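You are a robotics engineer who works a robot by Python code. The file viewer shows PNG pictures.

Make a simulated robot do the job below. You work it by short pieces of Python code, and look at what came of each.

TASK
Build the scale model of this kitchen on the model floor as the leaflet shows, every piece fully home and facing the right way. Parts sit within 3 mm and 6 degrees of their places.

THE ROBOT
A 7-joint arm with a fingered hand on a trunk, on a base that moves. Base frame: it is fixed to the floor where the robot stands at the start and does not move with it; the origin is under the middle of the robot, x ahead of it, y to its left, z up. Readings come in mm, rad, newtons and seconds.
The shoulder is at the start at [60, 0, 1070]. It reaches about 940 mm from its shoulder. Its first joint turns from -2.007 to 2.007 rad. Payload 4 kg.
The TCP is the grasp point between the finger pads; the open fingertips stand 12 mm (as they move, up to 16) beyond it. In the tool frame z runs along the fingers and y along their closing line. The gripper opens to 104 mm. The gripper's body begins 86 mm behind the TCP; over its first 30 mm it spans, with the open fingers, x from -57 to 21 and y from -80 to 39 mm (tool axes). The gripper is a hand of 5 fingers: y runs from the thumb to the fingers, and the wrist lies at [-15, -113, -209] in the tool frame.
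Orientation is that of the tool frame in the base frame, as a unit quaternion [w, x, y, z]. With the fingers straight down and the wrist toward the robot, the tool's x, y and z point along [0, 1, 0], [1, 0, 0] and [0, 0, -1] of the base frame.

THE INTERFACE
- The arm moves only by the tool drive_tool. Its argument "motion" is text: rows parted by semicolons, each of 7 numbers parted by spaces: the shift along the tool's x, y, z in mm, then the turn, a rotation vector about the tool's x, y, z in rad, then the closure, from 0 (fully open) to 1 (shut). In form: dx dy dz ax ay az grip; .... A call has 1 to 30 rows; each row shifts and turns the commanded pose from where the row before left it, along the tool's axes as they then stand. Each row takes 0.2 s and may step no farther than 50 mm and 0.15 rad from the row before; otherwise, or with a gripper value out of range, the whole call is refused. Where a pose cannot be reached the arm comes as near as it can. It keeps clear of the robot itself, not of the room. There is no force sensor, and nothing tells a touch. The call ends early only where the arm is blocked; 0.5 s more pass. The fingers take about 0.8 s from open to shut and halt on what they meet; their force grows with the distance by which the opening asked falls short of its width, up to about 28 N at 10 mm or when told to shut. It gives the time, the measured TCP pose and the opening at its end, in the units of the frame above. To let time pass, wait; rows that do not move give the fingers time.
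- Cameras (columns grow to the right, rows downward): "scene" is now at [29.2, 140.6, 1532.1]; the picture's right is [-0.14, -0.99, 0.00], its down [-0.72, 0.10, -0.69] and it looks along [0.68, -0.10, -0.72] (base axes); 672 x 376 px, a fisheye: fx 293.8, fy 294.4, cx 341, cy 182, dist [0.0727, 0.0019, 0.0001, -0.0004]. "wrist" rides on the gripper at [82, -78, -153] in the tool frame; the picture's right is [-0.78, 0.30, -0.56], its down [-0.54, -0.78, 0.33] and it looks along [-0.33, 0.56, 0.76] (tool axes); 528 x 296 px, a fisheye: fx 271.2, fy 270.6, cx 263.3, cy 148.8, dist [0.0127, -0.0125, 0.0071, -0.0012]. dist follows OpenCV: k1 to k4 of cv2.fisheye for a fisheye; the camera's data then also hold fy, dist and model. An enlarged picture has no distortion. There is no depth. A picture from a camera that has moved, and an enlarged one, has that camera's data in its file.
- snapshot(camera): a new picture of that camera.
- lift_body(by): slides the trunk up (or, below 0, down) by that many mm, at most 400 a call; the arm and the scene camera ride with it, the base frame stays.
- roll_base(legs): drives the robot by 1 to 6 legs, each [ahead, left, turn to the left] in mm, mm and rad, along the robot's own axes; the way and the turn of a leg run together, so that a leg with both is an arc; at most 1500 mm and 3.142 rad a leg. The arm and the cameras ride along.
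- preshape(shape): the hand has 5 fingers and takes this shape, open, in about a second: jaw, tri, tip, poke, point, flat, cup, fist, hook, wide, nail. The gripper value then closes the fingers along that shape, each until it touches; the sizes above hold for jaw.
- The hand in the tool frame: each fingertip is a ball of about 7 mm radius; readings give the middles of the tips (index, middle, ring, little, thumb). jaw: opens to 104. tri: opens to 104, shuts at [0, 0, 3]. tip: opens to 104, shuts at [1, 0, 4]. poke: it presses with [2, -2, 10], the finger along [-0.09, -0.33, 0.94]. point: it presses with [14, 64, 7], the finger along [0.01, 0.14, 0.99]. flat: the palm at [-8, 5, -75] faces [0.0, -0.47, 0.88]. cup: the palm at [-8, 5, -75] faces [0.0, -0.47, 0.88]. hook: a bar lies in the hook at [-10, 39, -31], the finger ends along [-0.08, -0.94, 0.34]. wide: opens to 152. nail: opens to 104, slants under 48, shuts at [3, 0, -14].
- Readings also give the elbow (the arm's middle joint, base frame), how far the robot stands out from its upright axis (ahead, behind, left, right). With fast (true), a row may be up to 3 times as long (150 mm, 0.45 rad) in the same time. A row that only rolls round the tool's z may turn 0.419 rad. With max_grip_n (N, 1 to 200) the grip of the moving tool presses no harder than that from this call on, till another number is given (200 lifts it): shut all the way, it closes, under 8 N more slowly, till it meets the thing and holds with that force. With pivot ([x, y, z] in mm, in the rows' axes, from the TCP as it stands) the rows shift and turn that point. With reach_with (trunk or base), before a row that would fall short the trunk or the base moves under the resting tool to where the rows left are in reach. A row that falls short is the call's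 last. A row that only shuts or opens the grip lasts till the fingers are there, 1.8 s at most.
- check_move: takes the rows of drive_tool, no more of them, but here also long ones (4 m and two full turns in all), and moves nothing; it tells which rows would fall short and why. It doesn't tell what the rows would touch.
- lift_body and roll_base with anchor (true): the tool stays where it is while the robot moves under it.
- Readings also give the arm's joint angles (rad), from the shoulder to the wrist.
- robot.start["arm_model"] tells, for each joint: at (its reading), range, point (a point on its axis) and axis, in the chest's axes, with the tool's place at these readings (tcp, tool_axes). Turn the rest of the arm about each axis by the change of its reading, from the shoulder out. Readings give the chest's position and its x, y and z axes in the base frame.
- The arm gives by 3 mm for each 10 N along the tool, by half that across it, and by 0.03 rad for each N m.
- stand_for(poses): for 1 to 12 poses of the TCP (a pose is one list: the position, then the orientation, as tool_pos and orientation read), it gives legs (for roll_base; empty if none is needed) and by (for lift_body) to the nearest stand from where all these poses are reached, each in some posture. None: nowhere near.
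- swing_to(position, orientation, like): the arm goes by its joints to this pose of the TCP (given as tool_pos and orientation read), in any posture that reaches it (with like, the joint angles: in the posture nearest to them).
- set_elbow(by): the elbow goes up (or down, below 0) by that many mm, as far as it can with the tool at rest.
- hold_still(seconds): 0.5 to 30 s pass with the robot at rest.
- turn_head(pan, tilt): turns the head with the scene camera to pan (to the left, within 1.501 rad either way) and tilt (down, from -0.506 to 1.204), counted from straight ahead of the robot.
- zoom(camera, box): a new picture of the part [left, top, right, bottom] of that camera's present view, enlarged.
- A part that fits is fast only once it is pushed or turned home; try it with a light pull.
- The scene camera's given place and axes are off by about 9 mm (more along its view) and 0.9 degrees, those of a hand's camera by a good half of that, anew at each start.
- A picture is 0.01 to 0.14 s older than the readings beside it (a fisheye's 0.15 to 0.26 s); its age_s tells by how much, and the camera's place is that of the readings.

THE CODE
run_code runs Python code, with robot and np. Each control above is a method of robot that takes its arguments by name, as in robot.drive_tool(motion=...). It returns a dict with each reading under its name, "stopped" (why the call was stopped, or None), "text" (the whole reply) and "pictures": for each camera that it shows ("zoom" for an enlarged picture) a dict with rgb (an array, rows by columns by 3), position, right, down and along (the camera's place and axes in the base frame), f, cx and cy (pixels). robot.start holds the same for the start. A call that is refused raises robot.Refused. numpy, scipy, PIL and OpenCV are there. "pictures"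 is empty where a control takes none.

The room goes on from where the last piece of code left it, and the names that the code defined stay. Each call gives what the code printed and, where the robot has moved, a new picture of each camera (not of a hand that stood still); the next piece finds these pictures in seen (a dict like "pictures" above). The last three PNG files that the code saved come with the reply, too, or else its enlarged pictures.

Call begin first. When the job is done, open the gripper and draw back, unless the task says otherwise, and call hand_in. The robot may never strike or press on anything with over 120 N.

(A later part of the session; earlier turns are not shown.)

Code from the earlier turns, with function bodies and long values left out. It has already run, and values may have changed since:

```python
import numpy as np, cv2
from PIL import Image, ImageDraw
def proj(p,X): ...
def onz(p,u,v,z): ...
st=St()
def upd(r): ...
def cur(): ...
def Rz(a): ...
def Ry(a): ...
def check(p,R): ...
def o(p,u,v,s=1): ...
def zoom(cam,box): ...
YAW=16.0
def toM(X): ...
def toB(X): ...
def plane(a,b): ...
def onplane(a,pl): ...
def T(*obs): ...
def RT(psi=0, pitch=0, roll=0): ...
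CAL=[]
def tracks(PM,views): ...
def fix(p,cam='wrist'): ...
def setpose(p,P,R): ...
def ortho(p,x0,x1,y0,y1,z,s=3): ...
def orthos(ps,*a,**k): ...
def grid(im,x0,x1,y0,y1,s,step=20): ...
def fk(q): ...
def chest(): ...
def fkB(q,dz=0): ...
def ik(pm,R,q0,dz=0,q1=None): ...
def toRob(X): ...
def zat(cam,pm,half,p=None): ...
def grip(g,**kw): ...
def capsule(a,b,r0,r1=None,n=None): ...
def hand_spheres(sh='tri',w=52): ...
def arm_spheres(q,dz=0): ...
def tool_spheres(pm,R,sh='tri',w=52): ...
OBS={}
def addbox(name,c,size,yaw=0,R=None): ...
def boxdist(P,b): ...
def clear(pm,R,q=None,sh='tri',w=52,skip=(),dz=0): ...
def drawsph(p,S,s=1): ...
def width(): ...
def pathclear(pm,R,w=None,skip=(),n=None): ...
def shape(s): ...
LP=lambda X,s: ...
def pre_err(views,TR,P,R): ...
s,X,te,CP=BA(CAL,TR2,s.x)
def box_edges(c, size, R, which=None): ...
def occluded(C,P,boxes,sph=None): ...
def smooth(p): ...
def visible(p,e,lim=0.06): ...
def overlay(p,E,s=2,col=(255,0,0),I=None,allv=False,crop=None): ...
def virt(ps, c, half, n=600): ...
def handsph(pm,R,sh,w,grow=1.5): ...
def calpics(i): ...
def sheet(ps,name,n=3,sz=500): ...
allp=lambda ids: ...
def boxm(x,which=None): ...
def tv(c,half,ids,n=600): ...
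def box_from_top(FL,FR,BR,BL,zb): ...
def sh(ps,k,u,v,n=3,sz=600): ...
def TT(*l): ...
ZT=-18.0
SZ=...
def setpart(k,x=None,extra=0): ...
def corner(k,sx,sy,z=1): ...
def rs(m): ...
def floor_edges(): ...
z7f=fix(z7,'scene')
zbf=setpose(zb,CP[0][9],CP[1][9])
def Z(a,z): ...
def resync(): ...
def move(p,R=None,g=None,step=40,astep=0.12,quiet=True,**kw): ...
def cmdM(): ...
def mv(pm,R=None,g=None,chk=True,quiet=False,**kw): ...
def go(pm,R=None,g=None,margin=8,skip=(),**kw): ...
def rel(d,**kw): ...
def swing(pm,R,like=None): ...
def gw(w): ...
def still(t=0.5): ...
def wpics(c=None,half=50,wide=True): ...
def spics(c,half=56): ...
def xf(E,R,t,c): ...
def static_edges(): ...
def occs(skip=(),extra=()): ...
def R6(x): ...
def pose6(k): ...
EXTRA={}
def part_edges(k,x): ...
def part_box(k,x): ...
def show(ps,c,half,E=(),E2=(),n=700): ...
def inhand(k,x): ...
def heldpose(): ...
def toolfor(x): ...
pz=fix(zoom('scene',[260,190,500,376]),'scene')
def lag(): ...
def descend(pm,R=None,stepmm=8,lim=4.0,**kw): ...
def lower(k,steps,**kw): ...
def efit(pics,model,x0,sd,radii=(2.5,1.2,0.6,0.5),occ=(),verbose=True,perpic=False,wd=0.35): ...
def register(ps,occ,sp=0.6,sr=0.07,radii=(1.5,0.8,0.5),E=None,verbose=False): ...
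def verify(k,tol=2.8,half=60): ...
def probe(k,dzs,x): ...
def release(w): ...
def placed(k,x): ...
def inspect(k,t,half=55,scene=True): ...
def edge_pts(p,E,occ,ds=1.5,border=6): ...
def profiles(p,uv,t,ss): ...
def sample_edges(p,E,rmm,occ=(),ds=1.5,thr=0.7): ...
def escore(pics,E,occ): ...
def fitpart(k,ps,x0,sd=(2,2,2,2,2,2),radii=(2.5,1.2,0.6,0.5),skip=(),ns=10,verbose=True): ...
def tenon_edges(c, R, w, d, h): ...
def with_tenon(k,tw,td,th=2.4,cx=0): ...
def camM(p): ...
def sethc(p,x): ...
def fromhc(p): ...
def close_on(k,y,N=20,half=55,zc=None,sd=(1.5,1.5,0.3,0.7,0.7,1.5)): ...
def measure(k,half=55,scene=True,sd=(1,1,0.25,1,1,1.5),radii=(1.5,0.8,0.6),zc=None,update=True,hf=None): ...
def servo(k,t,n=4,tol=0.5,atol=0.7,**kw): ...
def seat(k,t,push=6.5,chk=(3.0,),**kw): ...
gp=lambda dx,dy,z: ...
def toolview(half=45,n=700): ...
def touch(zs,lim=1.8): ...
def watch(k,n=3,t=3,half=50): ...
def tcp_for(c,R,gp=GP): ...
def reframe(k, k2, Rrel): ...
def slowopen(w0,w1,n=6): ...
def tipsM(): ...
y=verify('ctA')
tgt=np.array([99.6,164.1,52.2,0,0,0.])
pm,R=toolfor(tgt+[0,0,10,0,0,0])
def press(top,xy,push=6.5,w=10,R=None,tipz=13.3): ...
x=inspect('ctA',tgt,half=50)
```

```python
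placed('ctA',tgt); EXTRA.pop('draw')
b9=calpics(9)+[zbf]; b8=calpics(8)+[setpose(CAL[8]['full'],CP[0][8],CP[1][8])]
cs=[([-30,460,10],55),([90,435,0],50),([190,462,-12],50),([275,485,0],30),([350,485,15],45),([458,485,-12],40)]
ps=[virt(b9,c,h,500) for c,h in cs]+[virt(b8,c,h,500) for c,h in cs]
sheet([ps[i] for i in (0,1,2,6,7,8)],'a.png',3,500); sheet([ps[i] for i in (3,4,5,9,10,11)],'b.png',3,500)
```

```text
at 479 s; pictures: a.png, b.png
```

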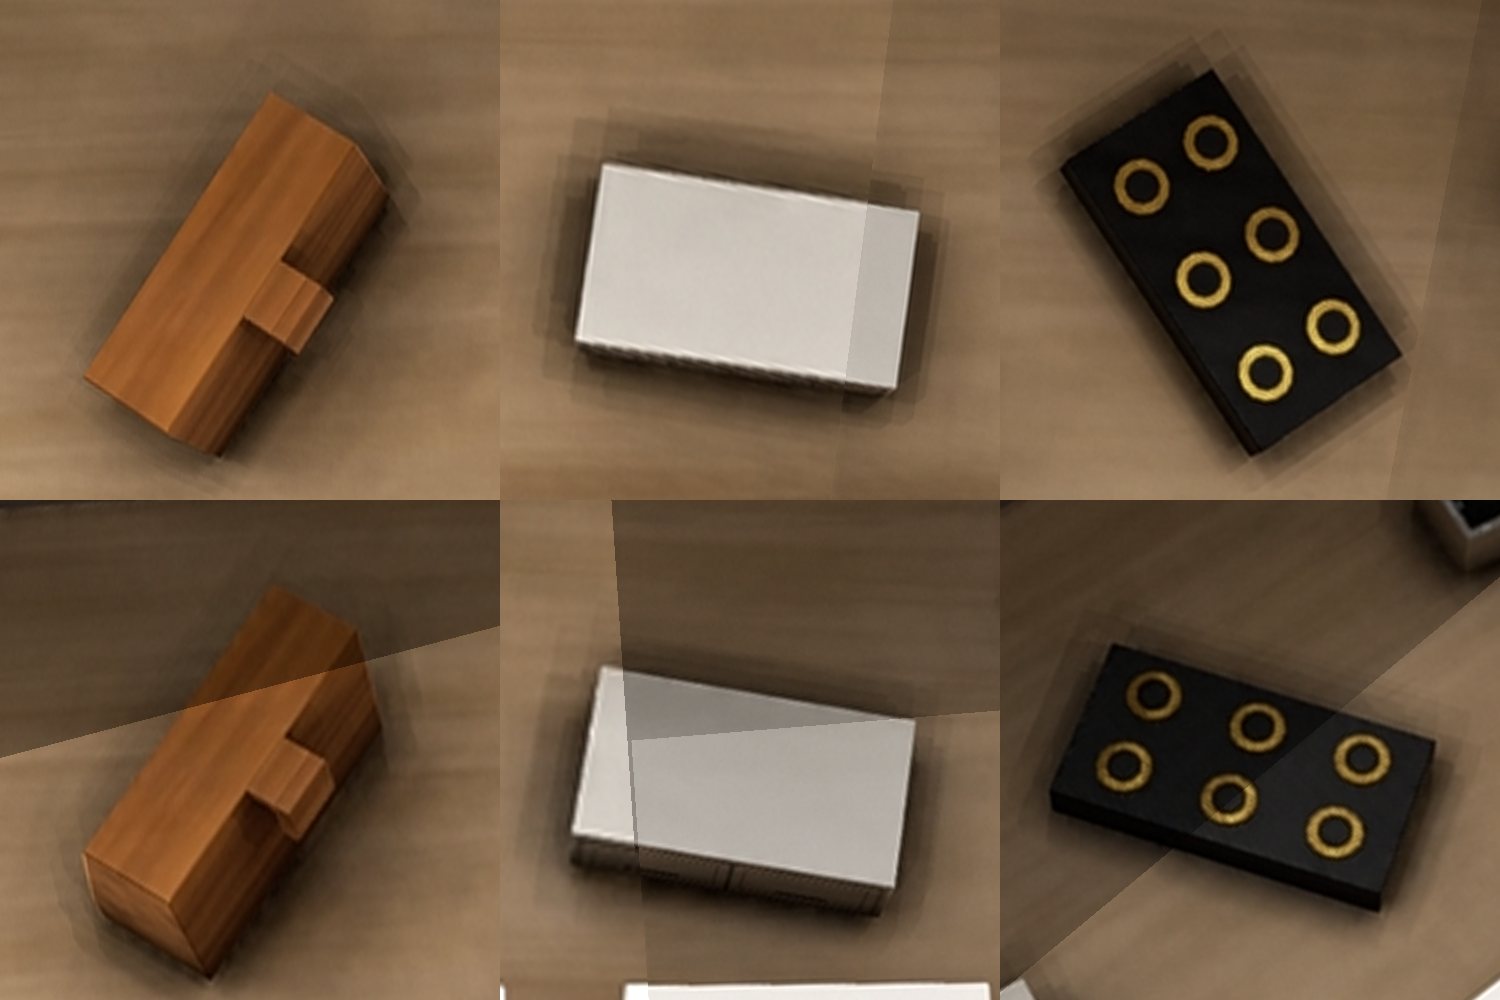

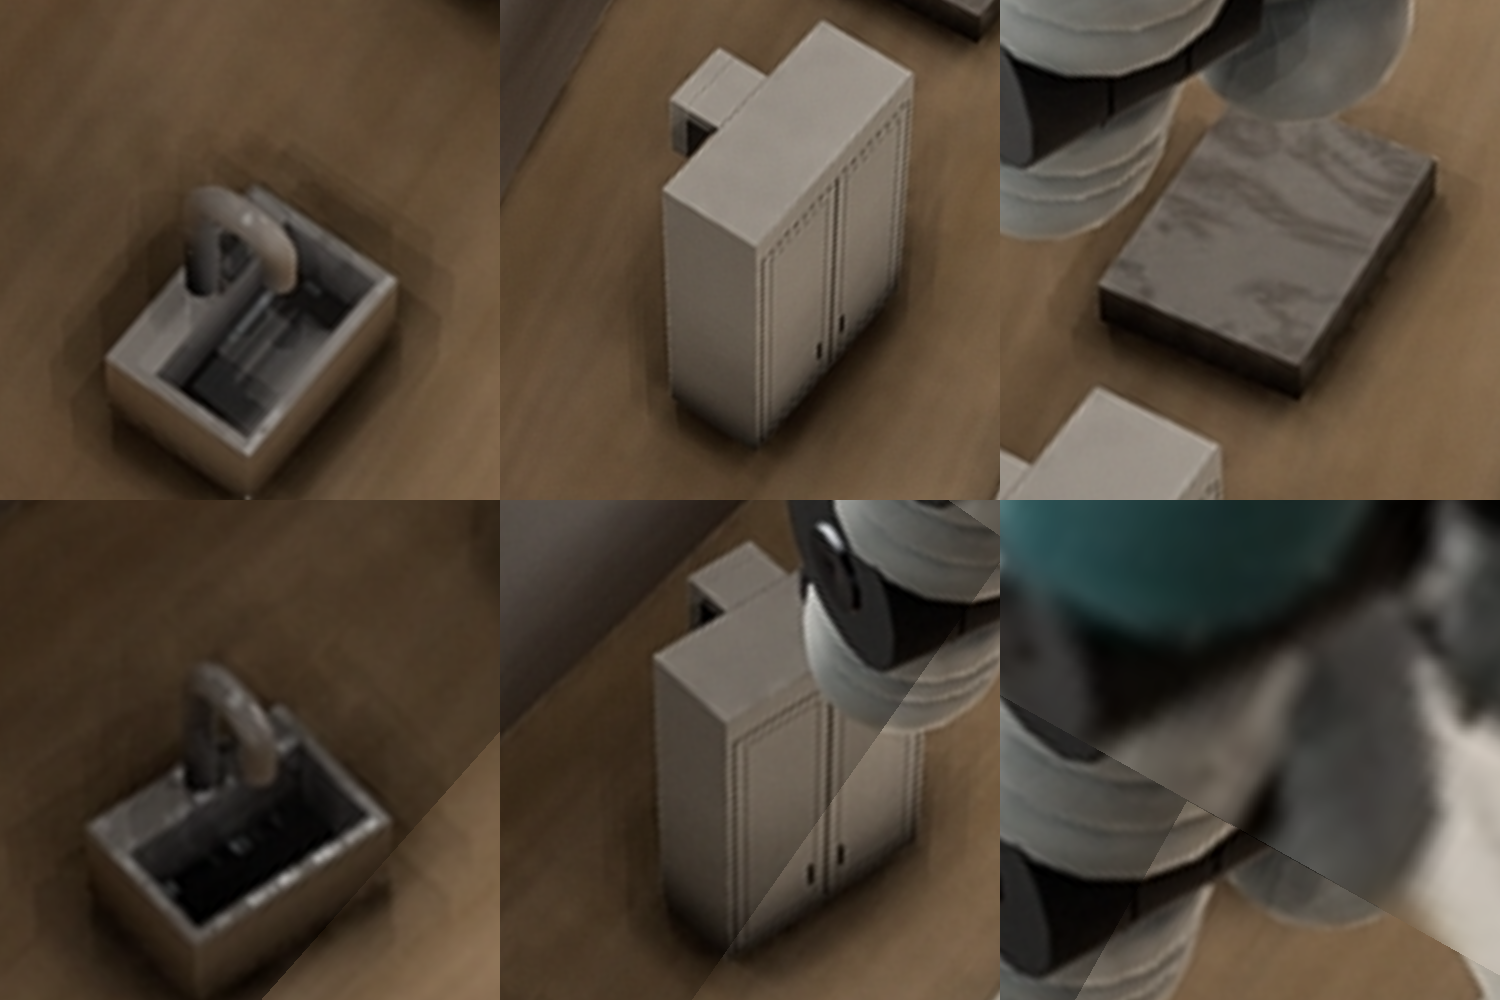

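```python
def V2(i,a,b): return T((ps[i],a[0]-500*(i%3),a[1]),(ps[i+6],b[0]-500*(i%3),b[1]-500))[0]
def V1(i,a,z): return Z((ps[i],a[0]-500*(i%3),a[1]),z)
hd=[V2(0,a,b) for a,b in [((273,92),(272,583)),((86,377),(84,855)),((167,432),(168,898)),((355,145),(357,630))]]; print('hood',np.array(hd),box_from_top(*hd,ZT))
tc=[V2(1,a,b) for a,b in [((576,341),(572,833)),((896,388),(894,886)),((919,211),(915,720)),((602,163),(602,666))]]; print('top',box_from_top(*tc,ZT))
hb=[V1(2,a,-9.1) for a in [(1070,162),(1262,450),(1401,355),(1213,69)]]; print('hob',box_from_top(*hb,ZT))
print('burners',np.array([V1(2,a,-9) for a in [(1141,187),(1211,142),(1202,280),(1272,234),(1265,373),(1333,326)]]))
sk=[V2(3,a,b) for a,b in [((248,455),(197,943)),((398,281),(390,820)),((254,186),(277,705)),((106,358),(87,826))]]; print('sink',box_from_top(*sk,ZT),'tap',V2(3,(215,190),(210,665)))
ub=[V1(4,a,49.2) for a in [(757,248),(913,76),(823,21),(664,189)]]; print('upB',box_from_top(*ub,ZT),V2(4,(757,248),(729,724)),'hook',[V1(4,a,49.2) for a in [(671,99),(721,48)]])
cb=[V1(5,a,-9.1) for a in [(1300,367),(1437,161),(1100,286)]]; print('ctB',cb)
```

```text
hood [[-21.32 490.19  29.67]
 [-62.09 430.37  27.54]
 [-42.8  417.58  33.42]
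 [ -3.43 477.64  29.33]] [ -32.41  453.94  -18.   -123.77   72.1    22.5    47.99]
top [ 89.71 430.07 -18.    -8.22  64.46  36.36  16.41]
hob [186.72 459.52 -18.   -55.23  68.29  35.28   8.9 ]
burners [[167.09 472.91  -9.  ]
 [181.28 482.87  -9.  ]
 [179.54 454.82  -9.  ]
 [193.86 464.78  -9.  ]
 [192.38 436.77  -9.  ]
 [206.42 446.71  -9.  ]]
sink [269.99 481.94 -18.    -9.1   28.88  21.56  10.91] tap [271.29 487.63  18.58]
upB [353.62 478.91 -18.   -14.62  45.2   19.69  67.2 ] [332.28 476.3   44.44] hook [array([352.28, 500.55,  49.2 ]), array([365.83, 496.88,  49.2 ])]
ctB [array([434.84, 469.94,  -9.1 ]), array([482.42, 460.54,  -9.1 ]), array([441.61, 504.73,  -9.1 ])]
at 479 s; pictures: none, as the robot has not moved
```

```python
SZ.update(hood=(69.2,26,52),top=(64.2,36,20),hob=(69.1,36,8.9),sink=(29.5,22,14),upB=SZ['upA'],ctB=SZ['ctA'])
for k,(cx,cy,yw) in dict(hood=(-33,454,-123.8),top=(89.7,430,-8.2),hob=(186.7,459.6,-55.2),sink=(270,482,-9),upB=(352,479,-14),ctB=(462,482.6,-11.2)).items(): setpart(k,[cx,cy,ZT,yw,*SZ[k]])
addbox('tap',[271,484,5],[6,16,30],-9); addbox('hookB',[357,494,42],[15,14,14],-14); addbox('standplate',[477,332,-17],[424,198,2.5])
OBS.pop('strut'); addbox('strut',[351,330,20],[4,180,76]); addbox('strut2',[351,350,100],[4,70,100])
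for uv in [(232,1170),(268,1166),(140,1190),(1145,985),(1170,975)]: print('leg foot',toM(onz(*o(pz,*uv,2),0)))
def robM(): x,y,h=st.r['robot x, y, heading']; return np.r_[toM([x,y,0])[:2],np.degrees(h)-YAW]
print(robM(),toM(chest()[0]))
st.virt=None
def chest():
    if st.virt is None: return np.array(st.r['chest position']),np.array(st.r['chest axes']).T
    return toB(st.virt[:3]),Rz(YAW+st.virt[3])
def postures(pm,R,n=14,sh='tri',w=50,skip=(),seed=0):
    rng=np.random.default_rng(seed); out=[]
    for i in range(n):
        q0=np.array([rng.uniform(-1.3,1.3),rng.uniform(0.3,1.6),rng.uniform(-1.8,1.8),1.4,rng.uniform(-2.5,2.5),rng.uniform(-1.5,1.5),rng.uniform(-2.5,2.5)])
        q,e=ik(pm,R,q0)
        if e<0.005:
            S=arm_spheres(q); c=min((float((boxdist(np.array(v)[:,:3],b)-np.array(v)[:,3]).min()),k,nm) for k,v in S.items() for nm,b in OBS.items())
            out.append((round(c[0],1),c[1:],q,toM(fkB(q)[2][3]).round()))
    return sorted(out,key=lambda a:-a[0])
print('hob',clear([186.7,459.6,-22],RT(-55.2),None,'nail',46,skip=('hob','table'))[:4])
for psi,pi,ro in [(-9,-15,0),(-9,-20,-10),(-9,-10,-20),(-9,0,-25),(-9,0,-40),(-99,0,15),(-99,0,25),(-99,10,25)]:
    print('sink',psi,pi,ro,clear([270,482,-3],RT(psi,pi,ro),None,'tip',40,skip=('sink','tap','table','hob'))[:3])
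for psi,pi,ro in [(-14,-20,0),(-14,-15,-15),(-14,-10,-25),(-14,0,-35),(-104,0,25),(-104,10,25),(-104,15,30)]:
    print('upB',psi,pi,ro,clear([352,479,40],RT(psi,pi,ro),None,'tip',56,skip=('upB','hookB','sink','tap'))[:3])
```

```text
leg foot [ -88.44   -1.41 -736.47]
leg foot [ -55.89   -3.85 -736.47]
leg foot [-171.02   -2.38 -736.47]
leg foot [ 822.07   -1.64 -736.47]
leg foot [ 852.15    2.38 -736.47]
[ 158.51 -397.13    1.76] [ 158.94 -395.9   333.13]
hob [(-1.2, 'wrist', 'wall'), (18.9, 'thumb', 'top'), (21.0, 'curl', 'stoolB'), (24.2, 'cam', 'sill')]
sink -9 -15 0 [(-9.9, 'wrist', 'leaflet'), (10.0, 'curl', 'upB'), (13.6, 'palm', 'upB')]
sink -9 -20 -10 [(9.6, 'palm', 'roomwall'), (11.1, 'wrist', 'sill'), (11.5, 'fing', 'roomwall')]
sink -9 -10 -20 [(16.3, 'fing', 'roomwall'), (19.8, 'palm', 'roomwall'), (21.0, 'thumb', 'standplate')]
sink -9 0 -25 [(-0.6, 'wrist', 'wall'), (18.4, 'thumb', 'standplate'), (20.4, 'fing', 'roomwall')]
sink -9 0 -40 [(-1.3, 'wrist', 'wall'), (18.2, 'thumb', 'standplate'), (19.3, 'fing', 'roomwall')]
sink -99 0 15 [(-24.7, 'cam', 'sill'), (-7.7, 'cam', 'roomwall'), (9.6, 'fing', 'upB')]
sink -99 0 25 [(-15.2, 'cam', 'sill'), (9.9, 'wrist', 'wall'), (12.9, 'fing', 'upB')]
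sink -99 10 25 [(-10.0, 'cam', 'sill'), (13.5, 'wrist', 'wall'), (17.2, 'fing', 'upB')]
upB -14 -20 0 [(9.7, 'wrist', 'leaflet'), (13.5, 'wrist', 'sill'), (13.7, 'cam', 'sill')]
upB -14 -15 -15 [(-0.2, 'wrist', 'leaflet'), (14.1, 'fing', 'roomwall'), (15.9, 'thumb', 'strut')]
upB -14 -10 -25 [(-16.8, 'wrist', 'leaflet'), (14.9, 'fing', 'roomwall'), (15.3, 'thumb', 'strut')]
upB -14 0 -35 [(0.8, 'wrist', 'leaflet'), (15.0, 'thumb', 'strut'), (17.9, 'fing', 'roomwall')]
upB -104 0 25 [(-13.5, 'cam', 'sill'), (-4.2, 'curl', 'strut'), (5.9, 'palm', 'strut2')]
upB -104 10 25 [(-26.8, 'cam', 'sill'), (-1.7, 'curl', 'strut'), (8.3, 'palm', 'strut2')]
upB -104 15 30 [(-14.6, 'cam', 'sill'), (-3.8, 'curl', 'strut'), (5.9, 'palm', 'strut2')]
at 479 s; pictures: none, as the robot has not moved
```

```python
go([150,100,250],RT(20)); R=RT(75,0,0)@Ry(35); go([120,60,380],R); still()
def toolplane(p,y0,y1,z0,z1,x=0,s=3):
    R=cur()[1]; yy,zz_=np.meshgrid(np.arange(y0,y1,1/s),np.arange(z0,z1,1/s)); G=cur()[0]+np.stack([0*yy+x,yy,zz_],-1).reshape(-1,3)@R.T
    uv=proj(p,G).reshape(*yy.shape,2).astype(np.float32); I=Image.fromarray(cv2.remap(p['rgb'],uv[...,0],uv[...,1],cv2.INTER_CUBIC)); d=ImageDraw.Draw(I,'RGBA')
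    for t in range(-300,200,20):
        d.line([((t-y0)*s,0),((t-y0)*s,I.height)],fill=(0,0,255,70 if t else 200)); d.line([(0,(t-z0)*s),(I.width,(t-z0)*s)],fill=(0,0,255,70 if t else 200)); d.text(((t-y0)*s+2,2),str(t),fill=(0,0,255)); d.text((2,(t-z0)*s),str(t),fill=(0,0,255))
    return I
p=zat('scene',toM(cur()[0]+cur()[1]@[0,-60,-130]),125)
toolplane(p,-220,80,-290,30,x=-15).save('a.png')
S=tool_spheres(toM(cur()[0]),cur()[1],st.sh,width()); S.update(arm_spheres(st.r['joint angles']))
drawsph(fix(zoom('scene',[300,0,672,372]),'scene'),{k:S[k] for k in('cam','wrist','fore','elbow')},1.6).save('b.png')
```

```text
at [152.1 101.5 248.1] err [ 2.1  1.5 -1.9] rot [0.4 0.1 0.1] w 49.2 q [ 1.32  0.8   1.54  2.05 -1.15  0.61  0.46]
at [123.1  60.9 379.8] err [ 3.1  0.9 -0.2] rot [ 0.1  0.1 -0.1] w 49.2 q [ 0.96  1.26  1.82  1.34 -0.45  1.69 -0.42]
at 483 s; pictures: scene, wrist, a.png, b.png
```

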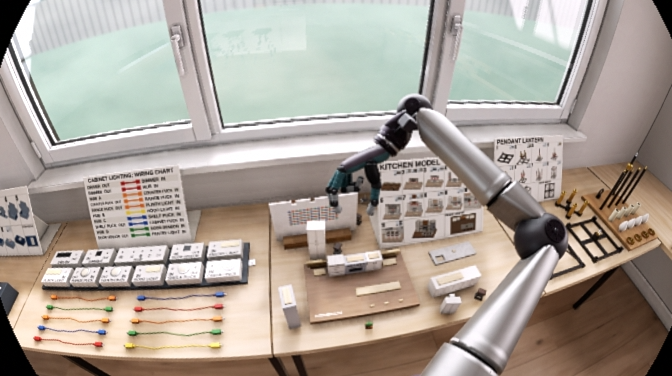

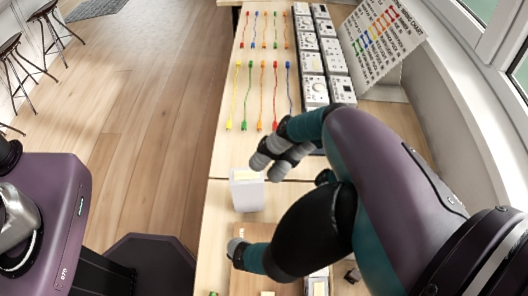

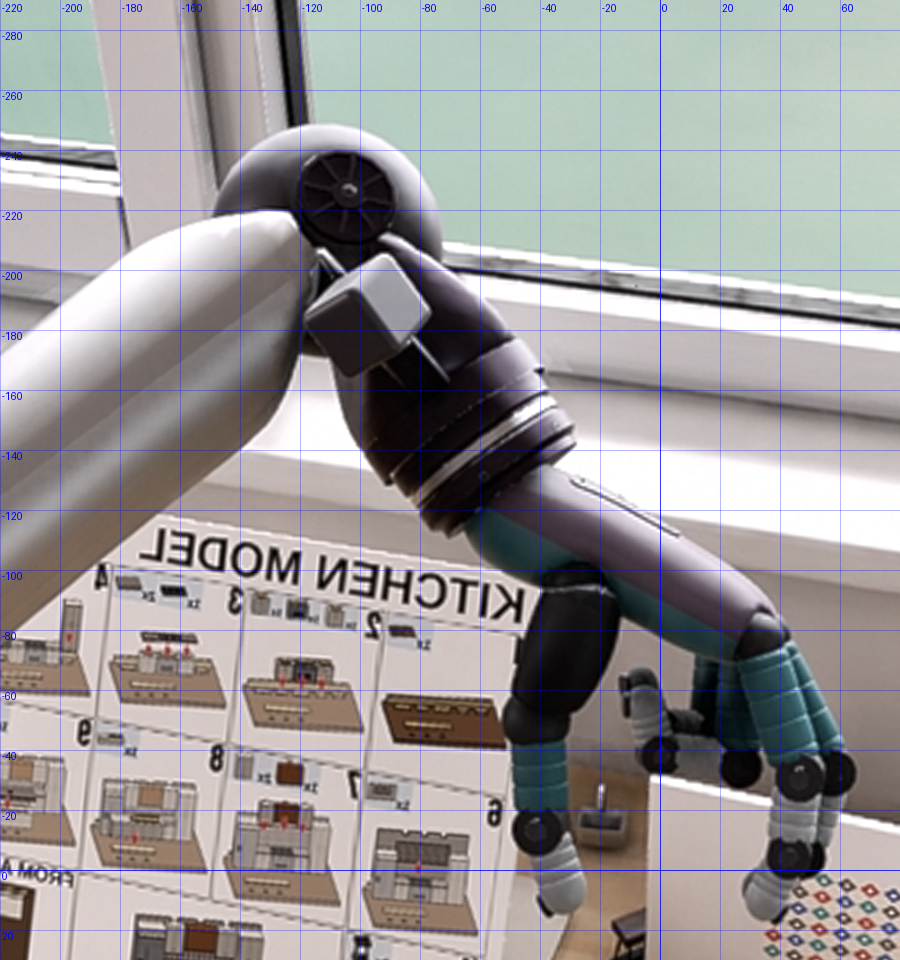

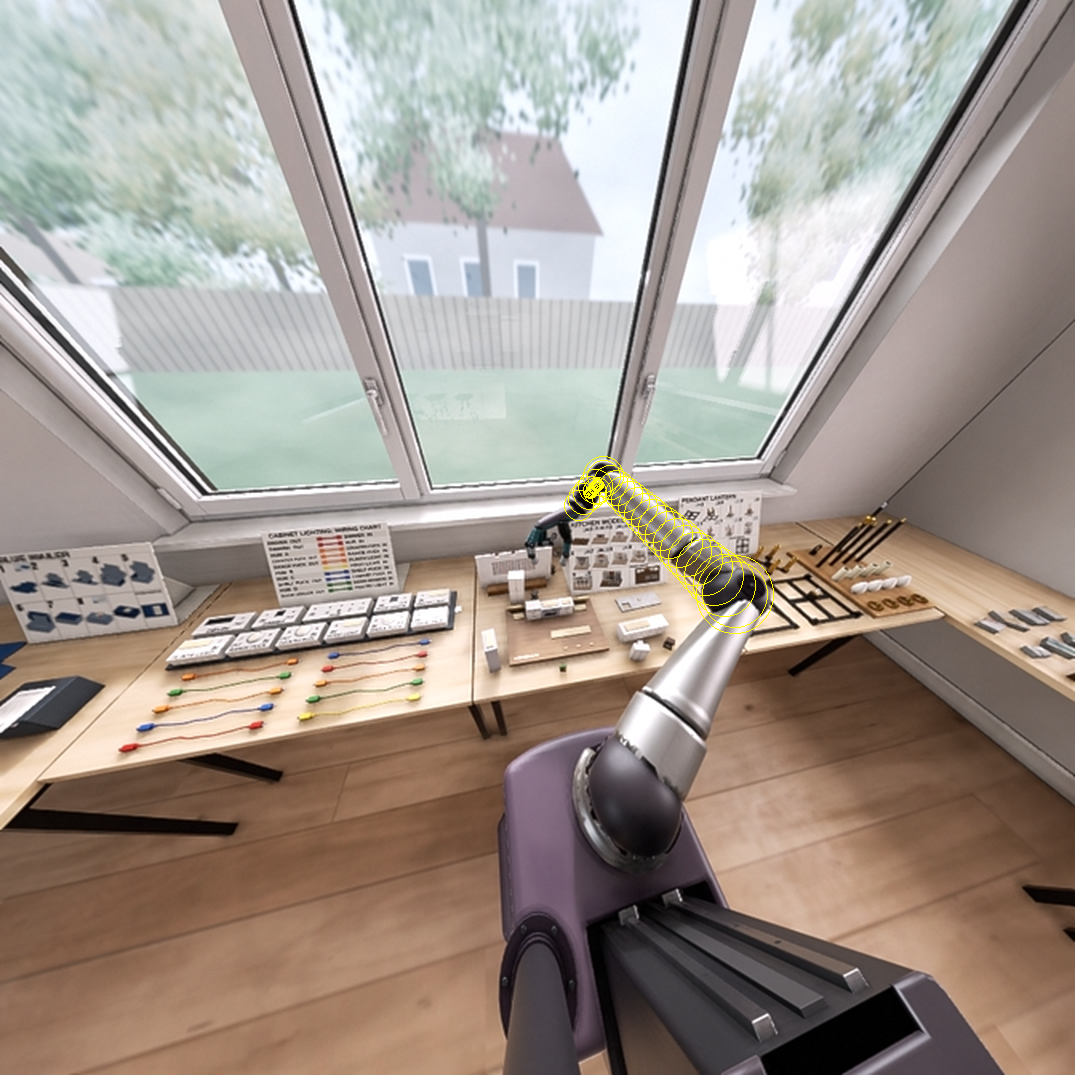

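```python
_hs0=hand_spheres
def hand_spheres(sh='tri',w=52):
    S=_hs0(sh,w); S['wrist']=capsule([-15,-62,-141],[-15,-95,-185],33,33)+[[-15,-112,-209,39]]
    S['cam']=[[85,-83,-162,25]]+capsule([85,-85,-172],[15,-80,-165],10)
    S['palm']=[]
    for x in (8,-17,-42): S['palm']+=capsule([x,28,-80],[x*0.6-6,-48,-120],14,17)
    if sh=='nail' and w<50:
        h=w/2+7; S['fing']=capsule([1,h,-13],[1,h+15,-16],7.5,8)+capsule([1,h+15,-16],[4,h+17,-35],8,9)+capsule([4,h+17,-35],[8,30,-72],9,10)
        S['thumb']=capsule([1,-h,-14],[1,-h-19,-18],7.5,9)+capsule([1,-h-19,-18],[4,-h-12,-50],9,11)+capsule([4,-h-12,-50],[6,-32,-88],14,18)
    return S
def arm_spheres(q,dz=0):
    p,R,pts=fkB(q,dz); pts=toM(pts)
    return {'fore':capsule(pts[3],pts[5],46,36),'elbow':[list(pts[3])+[56]],'upper':capsule(pts[1],pts[3],60,48)}
PT=np.array([14,64,7.])
def Rpoint(psi,pitch,roll): return RT(psi,pitch,roll)
st.virt=np.array([260,-170,333+200,0.])
tasks=[('hob',[186.7,459.6,-22],RT(-55.2),'nail',46,('hob','table')),('sink',[262,483,-3],RT(-9,0,-30),'tip',38,('sink','tap','table','hob')),('upB',[352,484,44],RT(-14,0,-45),'tip',48,('upB','hookB','sink','tap','hob')),('top',[89.7,430,0],RT(-98,0,15),'tri',78,('top','table','hob'))]
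for nm,pm,R,s_,w,sk in tasks:
    print(nm,clear(pm,R,None,s_,w,skip=sk)[:3])
    for a in postures(pm,R)[:3]: print('    ',a)
for psi,pi,ro in [(0,-36,0),(0,-38,-8),(-30,-36,0),(30,-36,0),(-60,-30,0),(60,-30,0),(90,-30,0),(-90,-30,5)]:
    R=RT(psi,pi,ro); pm=tcp_for([462,480,-1.5],R,np.array([13.3,64,0])); c=clear(pm,R,None,'point',50,skip=('ctB','table','upB','hookB'))[:3]
    a=postures(pm,R,8); print('ctB',psi,pi,ro,c,a[:1])
st.virt=None
```

```text
hob [(7.2, 'wrist', 'wall'), (14.2, 'thumb', 'top'), (21.0, 'curl', 'stoolB')]
     (9.6, ('fore', 'wall'), array([-0.26,  1.69,  0.09,  0.95, -1.29,  0.72,  2.32]), array([170., 225., 492.]))
     (9.6, ('fore', 'wall'), array([-0.51,  1.73, -0.38,  0.95,  2.56, -0.51, -1.08]), array([ 91., 190., 479.]))
     (9.6, ('fore', 'wall'), array([-0.02,  1.77,  0.54,  0.95, -1.79,  0.96,  2.33]), array([252., 232., 466.]))
sink [(8.1, 'wrist', 'wall'), (19.5, 'fing', 'roomwall'), (21.2, 'thumb', 'standplate')]
     (9.9, ('fore', 'wall'), array([-0.27,  1.68, -0.1 ,  1.  , -1.56,  0.58,  1.7 ]), array([167., 224., 496.]))
     (9.9, ('fore', 'wall'), array([-0.53,  1.77, -0.57,  1.  ,  2.29, -0.32, -1.66]), array([ 87., 185., 465.]))
     (9.9, ('fore', 'wall'), array([ 0.06,  1.74,  0.49,  1.  , -2.1 ,  0.9 ,  1.57]), array([282., 233., 474.]))
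upB [(13.8, 'fing', 'roomwall'), (14.8, 'palm', 'roomwall'), (23.0, 'thumb', 'strut')]
     (36.2, ('fore', 'wall'), array([-0.2 ,  1.65, -0.12,  0.98, -1.48,  0.78,  1.47]), array([192., 231., 505.]))
     (36.2, ('fore', 'wall'), array([-0.41,  1.72, -0.51,  0.98,  2.17, -0.57, -1.79]), array([124., 207., 482.]))
     (36.2, ('fore', 'wall'), array([-0.47,  1.76, -0.64,  0.98, -0.75,  0.52,  1.25]), array([104., 195., 467.]))
top [(6.0, 'curl', 'holder'), (9.7, 'cam', 'sill'), (10.3, 'wrist', 'wall')]
     (15.7, ('fore', 'wall'), array([-0.48,  1.77,  0.17,  0.67,  2.21, -1.15, -0.28]), array([104., 194., 463.]))
     (15.6, ('fore', 'wall'), array([-0.6 ,  1.77, -0.15,  0.67, -0.54,  1.07,  2.76]), array([ 67., 173., 464.]))
     (15.6, ('fore', 'wall'), array([-0.59,  1.77, -0.14,  0.67,  2.58, -1.07, -0.38]), array([ 69., 173., 464.]))
ctB 0 -36 0 [(22.1, 'wrist', 'sill'), (33.0, 'wrist', 'leaflet'), (34.8, 'cam', 'sill')] [(26.4, ('fore', 'leaflet'), array([ 0.46,  1.68,  0.23,  0.61,  2.85, -0.86,  2.85]), array([414., 202., 496.]))]
ctB 0 -38 -8 [(13.6, 'wrist', 'sill'), (31.6, 'palm', 'sill'), (34.2, 'cam', 'sill')] [(35.0, ('fore', 'leaflet'), array([ 0.37,  1.66,  0.11,  0.62,  2.85, -0.85,  2.87]), array([386., 214., 501.]))]
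ctB -30 -36 0 [(-4.1, 'cam', 'sill'), (22.3, 'wrist', 'leaflet'), (33.7, 'wrist', 'sill')] [(20.9, ('fore', 'leaflet'), array([ 0.14,  1.69, -0.62,  0.73,  0.84,  0.87, -0.14]), array([309., 233., 492.]))]
ctB 30 -36 0 [(5.4, 'wrist', 'sill'), (16.8, 'cam', 'leaflet'), (17.8, 'palm', 'roomwall')] [(31.8, ('fore', 'leaflet'), array([ 0.44,  1.76,  0.26,  0.42,  2.85, -0.97,  2.29]), array([407., 200., 467.]))]
ctB -60 -30 0 [(-25.7, 'cam', 'sill'), (5.1, 'wrist', 'leaflet'), (23.4, 'cam', 'roomwall')] [(8.1, ('fore', 'leaflet'), array([ 0.41,  1.56,  0.2 ,  0.92,  2.66, -0.62, -2.12]), array([399., 210., 538.]))]
ctB 60 -30 0 [(-6.2, 'cam', 'leaflet'), (-2.2, 'wrist', 'sill'), (8.7, 'palm', 'roomwall')] [(23.3, ('fore', 'leaflet'), array([ 0.45,  1.88,  0.4 ,  0.18,  2.84, -1.08,  1.66]), array([406., 190., 428.]))]
ctB 90 -30 0 [(-25.3, 'wrist', 'sill'), (3.6, 'palm', 'sill'), (5.5, 'cam', 'leaflet')] []
ctB -90 -30 5 [(-20.8, 'cam', 'sill'), (5.7, 'wrist', 'leaflet'), (16.2, 'cam', 'roomwall')] [(9.0, ('fore', 'leaflet'), array([ 0.18,  1.55, -0.17,  0.93,  0.12,  0.57,  1.34]), array([325., 233., 539.]))]
at 483 s; pictures: none, as the robot has not moved
```

```python
go([150,60,330],RT(0))
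def after_base(r):
    upd(r); resync(); print('base',robM(),'chest',toM(chest()[0]),'tcp',cmdM())
after_base(robot.lift_body(by=200))
def rollto(X,Y,h=0,**kw):
    b=robM(); a=np.radians(b[2]); d=np.array([X,Y])-b[:2]; fw=np.array([-np.sin(a),np.cos(a)]); lf=np.array([-np.cos(a),-np.sin(a)])
    legs=[[float(d@fw),float(d@lf),0.]]
    if abs(h-b[2])>0.7: legs.append([0,0,float(np.radians(h-b[2]))])
    after_base(robot.roll_base(legs=legs,**kw))
rollto(265,-390,0); rollto(265,-172,0)
upd(robot.turn_head(pan=-0.1,tilt=0.95))
```

```text
at [152.4  60.5 330.5] err [2.4 0.5 0.5] rot [-0.2  0.3 -0.1] w 49.2 q [ 1.67  0.5   1.93  2.09 -0.92  0.74  0.73]
base [ 158.51 -397.13    1.76] chest [ 158.13 -396.62  532.23] tcp [151.55  59.1  528.63]
base [ 261.97 -388.37    0.1 ] chest [ 265.52 -390.22  532.63] tcp [271.67  67.14 529.73]
base [ 269.31 -170.88    0.22] chest [ 266.95 -169.23  532.53] tcp [273.1  287.72 530.33]
at 494 s; pictures: scene, wrist
```

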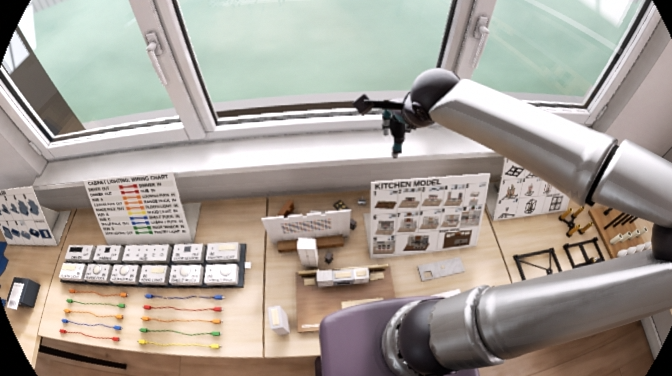

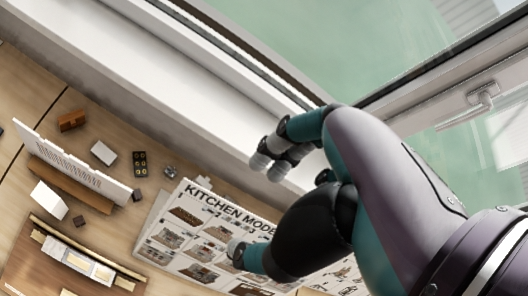

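```python
Rg=RT(-55.2,0,-5); qh=np.array([-0.02,1.77,0.54,0.95,-1.79,0.96,2.33])
go([220,330,400],RT(-30))
q,e=ik([175,400,330],Rg,qh); print(q,e); swing([175,400,330],Rg,q)
shape('nail'); grip(gw(46))
go([180,425,200],Rg,step=25); still()
pw=wpics([[187,460,-12],[270,482,0]],44); VB=[pw]
x=fitpart('hob',pw,pose6('hob'),(2,2,0.6,0,0,2)); x=fitpart('top',pw,pose6('top'),(2,2,0.6,0,0,2))
I=overlay(fix(seen['wrist']) if False else fix(robot.snapshot(camera='wrist')['pictures']['wrist']),sum([part_edges(k,pose6(k)) for k in('hob','top','sink','upB','ctB','hood')],[]),2.5); I.save('a.png')
```

```text
at [220.2 329.7 398.4] err [ 0.2 -0.3 -1.6] rot [ 0.3 -0.   0. ] w 49.2 q [ 0.57  0.5   0.98  2.08 -1.44  0.85  1.88]
[ 0.25  1.02  0.97  1.61 -1.51  1.43  2.15] 2.0482883929811275e-05
swung [173.15 399.78 329.93] [ 0.2   0.97  0.89  1.62 -1.45  1.38  2.14] [323.3  170.76 731.23]
at [180.2 426.8 200.8] err [0.2 1.8 0.8] rot [ 0.1 -0.1 -0.1] w 45.4 q [ 0.12  1.24  0.73  1.46 -1.61  1.25  2.23]
fit hob [187.48 457.6  -18.56   0.     0.   -55.2 ] n 581 med 0.03 score 2.50
fit top [ 90.3  427.6  -18.07   0.     0.    -8.48] n 222 med 0.11 score 3.94
at 503 s; pictures: scene, wrist, a.png
```

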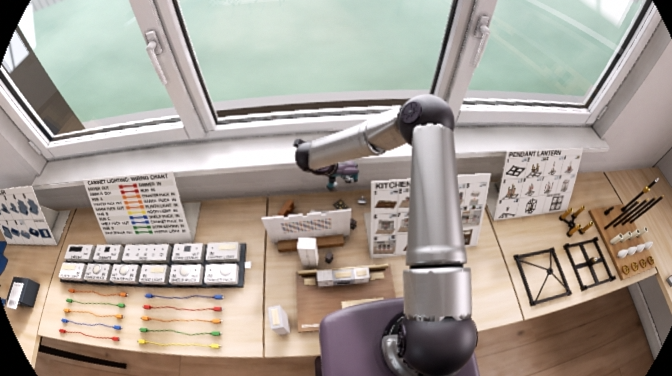

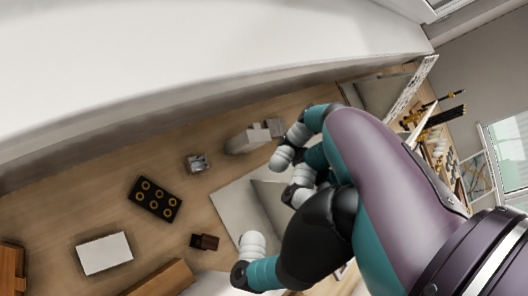

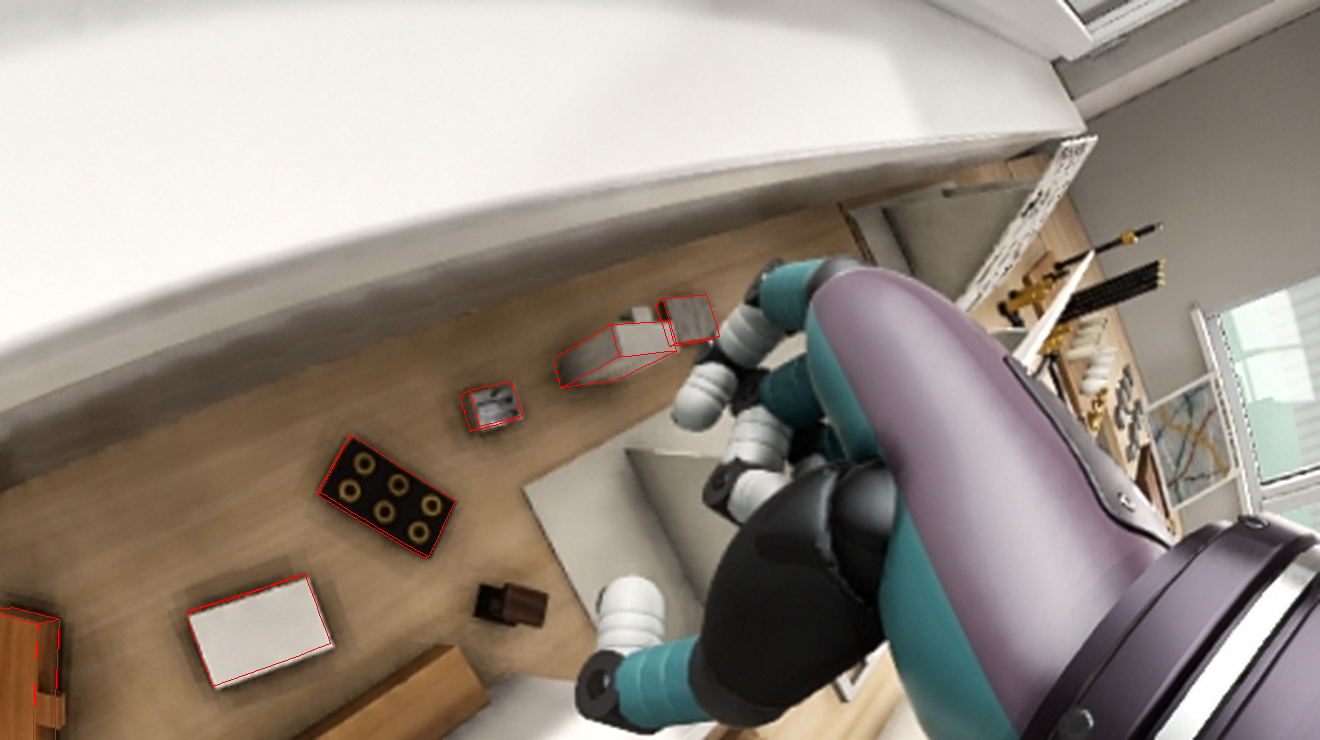

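```python
wf=fix(robot.snapshot(camera='wrist')['pictures']['wrist'])
pl=plane(o(z7f,0,137,1.5),o(z7f,1008,83,1.5))
print([toM(onplane(o(wf,*uv,2.5),pl)).round() for uv in [(0,442),(330,305),(640,212)]])
pl=plane(o(z7f,0,93,1.5),o(z7f,1008,38,1.5))
print([toM(onplane(o(wf,*uv,2.5),pl)).round() for uv in [(0,410),(330,262),(640,178)]])
def nowclear(skip=()): return clear(toM(cur()[0]),cur()[1],np.array(st.r['joint angles']),st.sh,width(),skip)[:3]
setpart('hob',[187.3,458,ZT,-55.2,*SZ['hob']]); setpart('top',[90.2,428,ZT,-8.4,*SZ['top']])
go([183,435,100],step=20); print(nowclear())
go([185,442,30],step=15); print(nowclear())
go([187.3,458,-2],step=10,skip=('hob',),margin=5); print(nowclear(('hob',)))
y=verify('hob'); verify.I.save('a.png')
```

```text
[array([ 40., 506., 190.]), array([129., 510., 187.]), array([249., 514., 185.])]
[array([ 48., 503., 221.]), array([122., 511., 216.]), array([226., 516., 213.])]
at [182.5 434.   99.8] err [-0.5 -1.  -0.2] rot [ 0.1 -0.1 -0.1] w 45.4 q [ 0.05  1.47  0.64  1.29 -1.71  1.16  2.29]
[(38.1, 'cam', 'sill'), (39.9, 'palm', 'sill'), (43.9, 'fing', 'sill')]
at [185.9 443.1  29.6] err [ 0.9  1.1 -0.4] rot [ 0.1 -0.1 -0.1] w 45.4 q [ 0.01  1.65  0.61  1.1  -1.76  1.11  2.27]
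[(14.2, 'cam', 'sill'), (27.3, 'wrist', 'wall'), (37.2, 'palm', 'wall')]
at [189.2 456.9  -1.6] err [ 1.9 -1.1  0.4] rot [ 0.1 -0.1 -0.1] w 45.4 q [-0.02  1.74  0.6   0.94 -1.74  1.07  2.21]
[(11.9, 'cam', 'sill'), (19.1, 'thumb', 'top'), (21.9, 'fing', 'table')]
fit hob [186.43 458.19 -18.34   0.     0.   -55.1 ] n 144 med 0.06 score 2.02
at 508 s; pictures: scene, wrist, a.png
```

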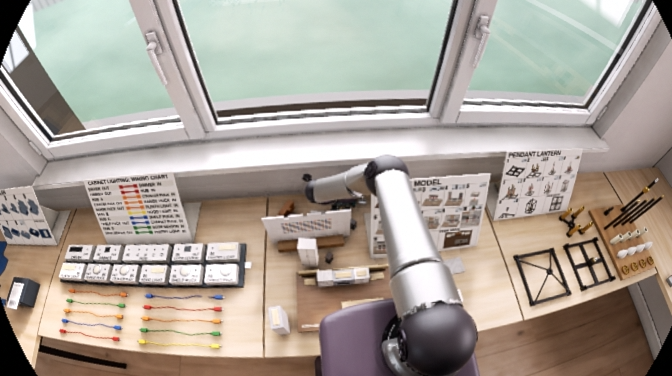

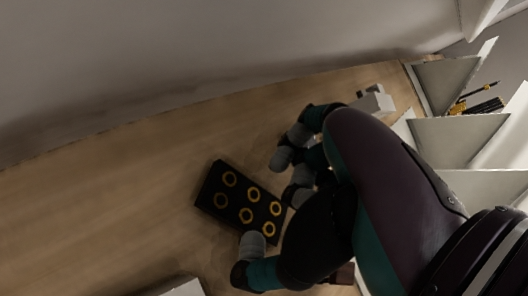

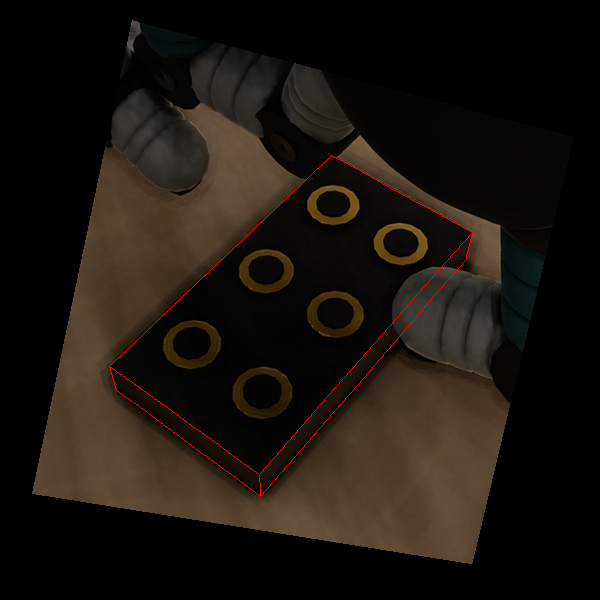

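```python
addbox('sill',[270,608,198],[2400,200,38])
NP=np.array([1.5,0,-14.])
xy=tcp_for(np.r_[y[:2],0],Rg,NP)[:2]
descend(np.r_[xy,-16]); print(nowclear(('hob','table'))); touch(np.arange(-17,-27,-1)); print(nowclear(('hob','table')))
y[2]=ZT
xd=close_on('hob',y,N=5,half=60)
rel([0,0,11],step=4); x=watch('hob',4,3,60); sheet([close_on.I,watch.I],'a.png',2,600)
```

```text
down at [188.3  455.87 -15.47] lag [ 0.32 -0.09  0.53]
[(14.6, 'thumb', 'top'), (19.6, 'cam', 'sill'), (20.5, 'wrist', 'wall')]
z -17.0 lag 0.4 | z -18.0 lag -0.1 | z -19.0 lag 0.1 | z -20.0 lag -0.2 | z -21.0 lag 0.5 | z -22.0 lag 1.3 | z -23.0 lag 0.4 | z -24.0 lag 1.3 | z -25.0 lag 2.2 | 
[(14.7, 'thumb', 'top'), (17.3, 'wrist', 'wall'), (19.2, 'fore', 'wall')]
w 33.0 [[2.3, 21.4, -15.5], [-9.0, -4.2, -52.1], [-24.7, -6.9, -60.0], [-36.5, -7.6, -65.8], [0.9, -24.8, -15.2]]
fit hob [188.15 458.45 -17.63  -0.14   0.84 -53.85] n 110 med 0.07 score 1.73
at [188.9 454.3 -14.5] err [ 0.9 -1.7 -0.5] rot [-0.  -0.1  0. ] w 31.3 q [-0.02  1.78  0.61  0.91 -1.76  1.06  2.21]
fit hob [187.59 458.37 -10.56   0.36   0.43 -55.86] n 108 med 0.04 score 1.96
  w 31.4 [[2.1, 22.2, -13.6], [-7.8, -3.4, -57.0], [3.0, -25.6, -15.4]]
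fit hob [187.78 458.36 -10.72   0.47   0.5  -55.82] n 108 med 0.03 score 1.97
  w 31.4 [[2.1, 22.2, -13.6], [-7.8, -3.4, -57.0], [3.0, -25.6, -15.4]]
fit hob [187.82 458.11 -10.35   0.25  -0.35 -55.15] n 107 med 0.04 score 1.89
  w 31.3 [[2.1, 22.2, -13.6], [-7.8, -3.4, -57.0], [1.5, -25.3, -15.1]]
fit hob [187.72 458.16 -10.37   0.26  -0.29 -55.18] n 108 med 0.04 score 1.98
  w 31.3 [[2.1, 22.2, -13.6], [-7.8, -3.4, -57.0], [1.5, -25.3, -15.1]]
at 529 s; pictures: scene, wrist, a.png
```

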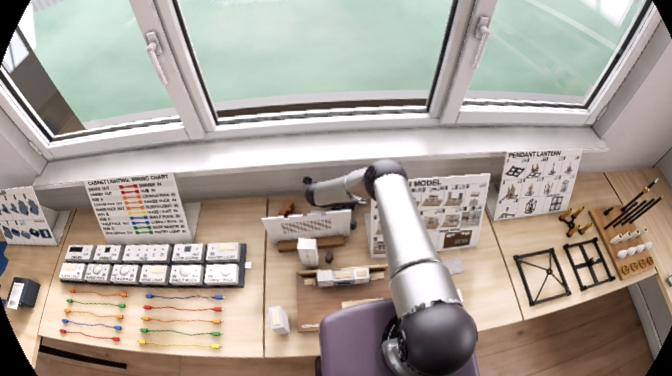

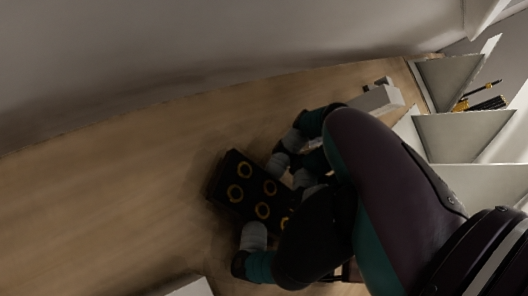

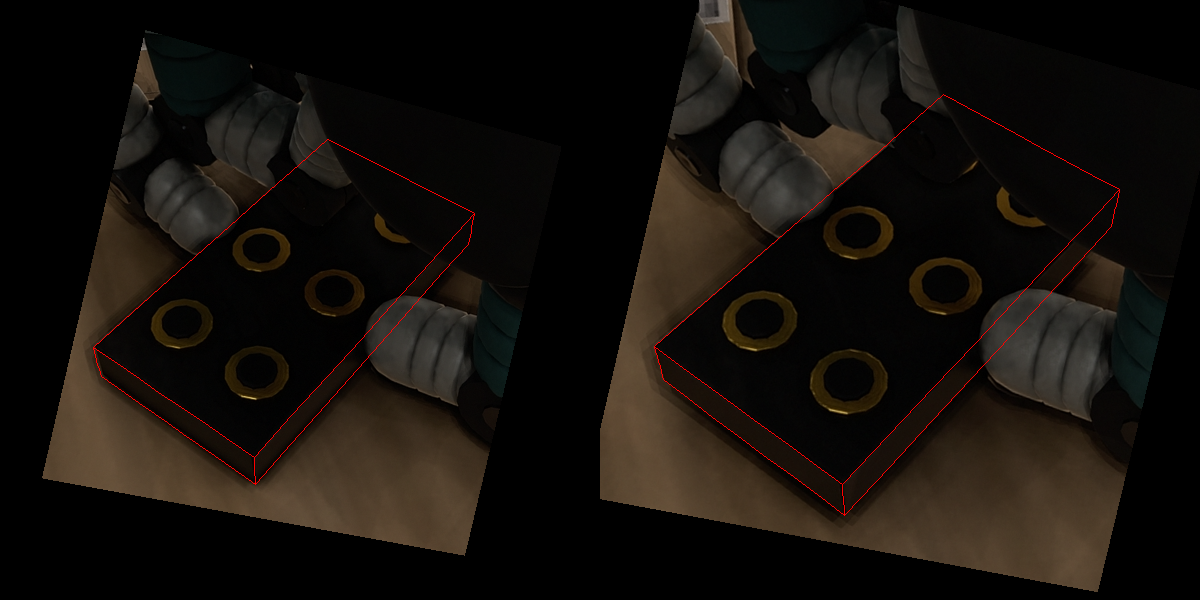

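```python
inhand('hob',x)
def chestbox():
    c=toM(chest()[0]); addbox('chest',c+[0,25,-140],[310,270,95],robM()[2])
_clear0=clear
def clear(pm,R,q=None,sh='tri',w=52,skip=(),dz=0):
    return [c for c in _clear0(pm,R,q,sh,w,skip,dz) if not(c[2]=='chest' and c[1] in('upper',))]
chestbox()
def carry(pm,R=None,wmin=None,step=12,**kw):
    w0=width(); r=go(pm,R,step=step,astep=0.05,**kw)
    if width()<w0-2.5: raise RuntimeError('opening dropped %s -> %s'%(w0,width()))
carry([186,444,5],margin=2,step=6); carry([182,425,60],margin=4); carry([178,405,195])
carry([170,260,195],RT(-30,0,-5),step=15); print(nowclear())
tgt=np.array([160.1,164.1,52.2,0,0,-0.2])
pm,R=toolfor(tgt+[4,0,40,0,0,0]); print(check(toB(pm),R),pathclear(pm,R))
```

```text
at [186.5 444.6   5.1] err [0.5 0.6 0.1] rot [-0.  -0.1  0. ] w 31.3 q [-0.01  1.71  0.6   1.02 -1.77  1.08  2.26]
at [183.2 424.9  59.6] err [ 1.2 -0.1 -0.4] rot [-0.  -0.1 -0.1] w 31.3 q [ 0.04  1.53  0.62  1.26 -1.74  1.14  2.33]
at [179.7 404.1 195.1] err [ 1.7 -0.9  0.1] rot [-0.  -0.2 -0.1] w 31.3 q [ 0.12  1.23  0.72  1.54 -1.62  1.24  2.3 ]
at [170.8 259.4 195.1] err [ 0.8 -0.6  0.1] rot [ 0.  -0.2 -0.2] w 31.3 q [ 0.13  1.09  0.68  2.13 -2.    1.16  2.57]
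[(57.8, 'fing', 'wall'), (90.5, 'curl', 'wall'), (92.3, 'fing', 'leaflet')]
every row is in reach
fingertips at the last pose, as now bent (base frame): [[774.0, 22.0, 839.0], [752.0, 9.0, 882.0], [754.0, -7.0, 891.0], [756.0, -18.0, 897.0], [729.0, 10.0, 840.0]] [(37.3, 'fing', 'oven'), (38.7, 'thumb', 'oven'), (38.7, 'wrist', 'chest'), (40.4, 'fore', 'chest')]
at 538 s; pictures: scene, wrist
```

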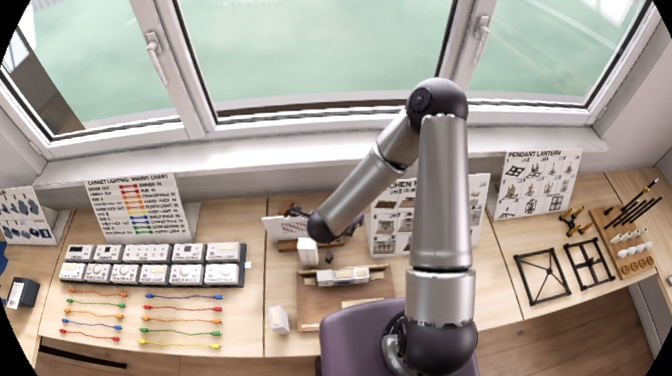

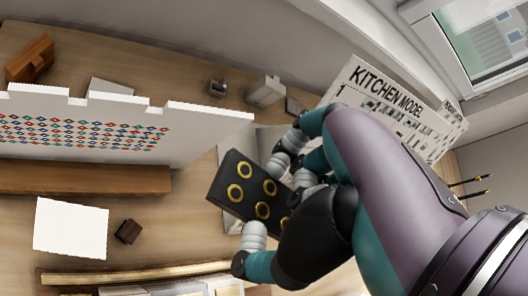

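```python
carry(pm,R,step=15); print(nowclear())
pm,R=toolfor(tgt+[4,0,13,0,0,0]); carry(pm,R,step=6,margin=1); still()
x=measure('hob',half=60,scene=2,sd=(1.5,1.5,0.6,1.5,1.5,2),radii=(2.5,1.2,0.6)); print(heldpose())
```

```text
at [165.8 162.1  89. ] err [-0.2 -0.9  0.5] rot [ 0.2 -0.3  0.1] w 31.4 q [ 0.03  1.45  0.41  2.26 -2.72  1.29  2.73]
[(37.4, 'wrist', 'chest'), (37.8, 'fing', 'oven'), (38.5, 'fore', 'chest')]
at [165.5 162.1  62.4] err [-0.5 -0.9  0.9] rot [ 0.  -0.2  0.1] w 31.4 q [ 0.02  1.53  0.38  2.19 -2.76  1.29  2.74]
meas [162.59 160.62  66.79  -2.15  -0.23  -0.29] moved in hand [-0.41 -1.24  2.12 -2.18  0.07 -0.14] n 148 med 0.06
[164.1 164.1  65.2   0.    0.   -0.2]
at 543 s; pictures: scene, wrist, a.png
```

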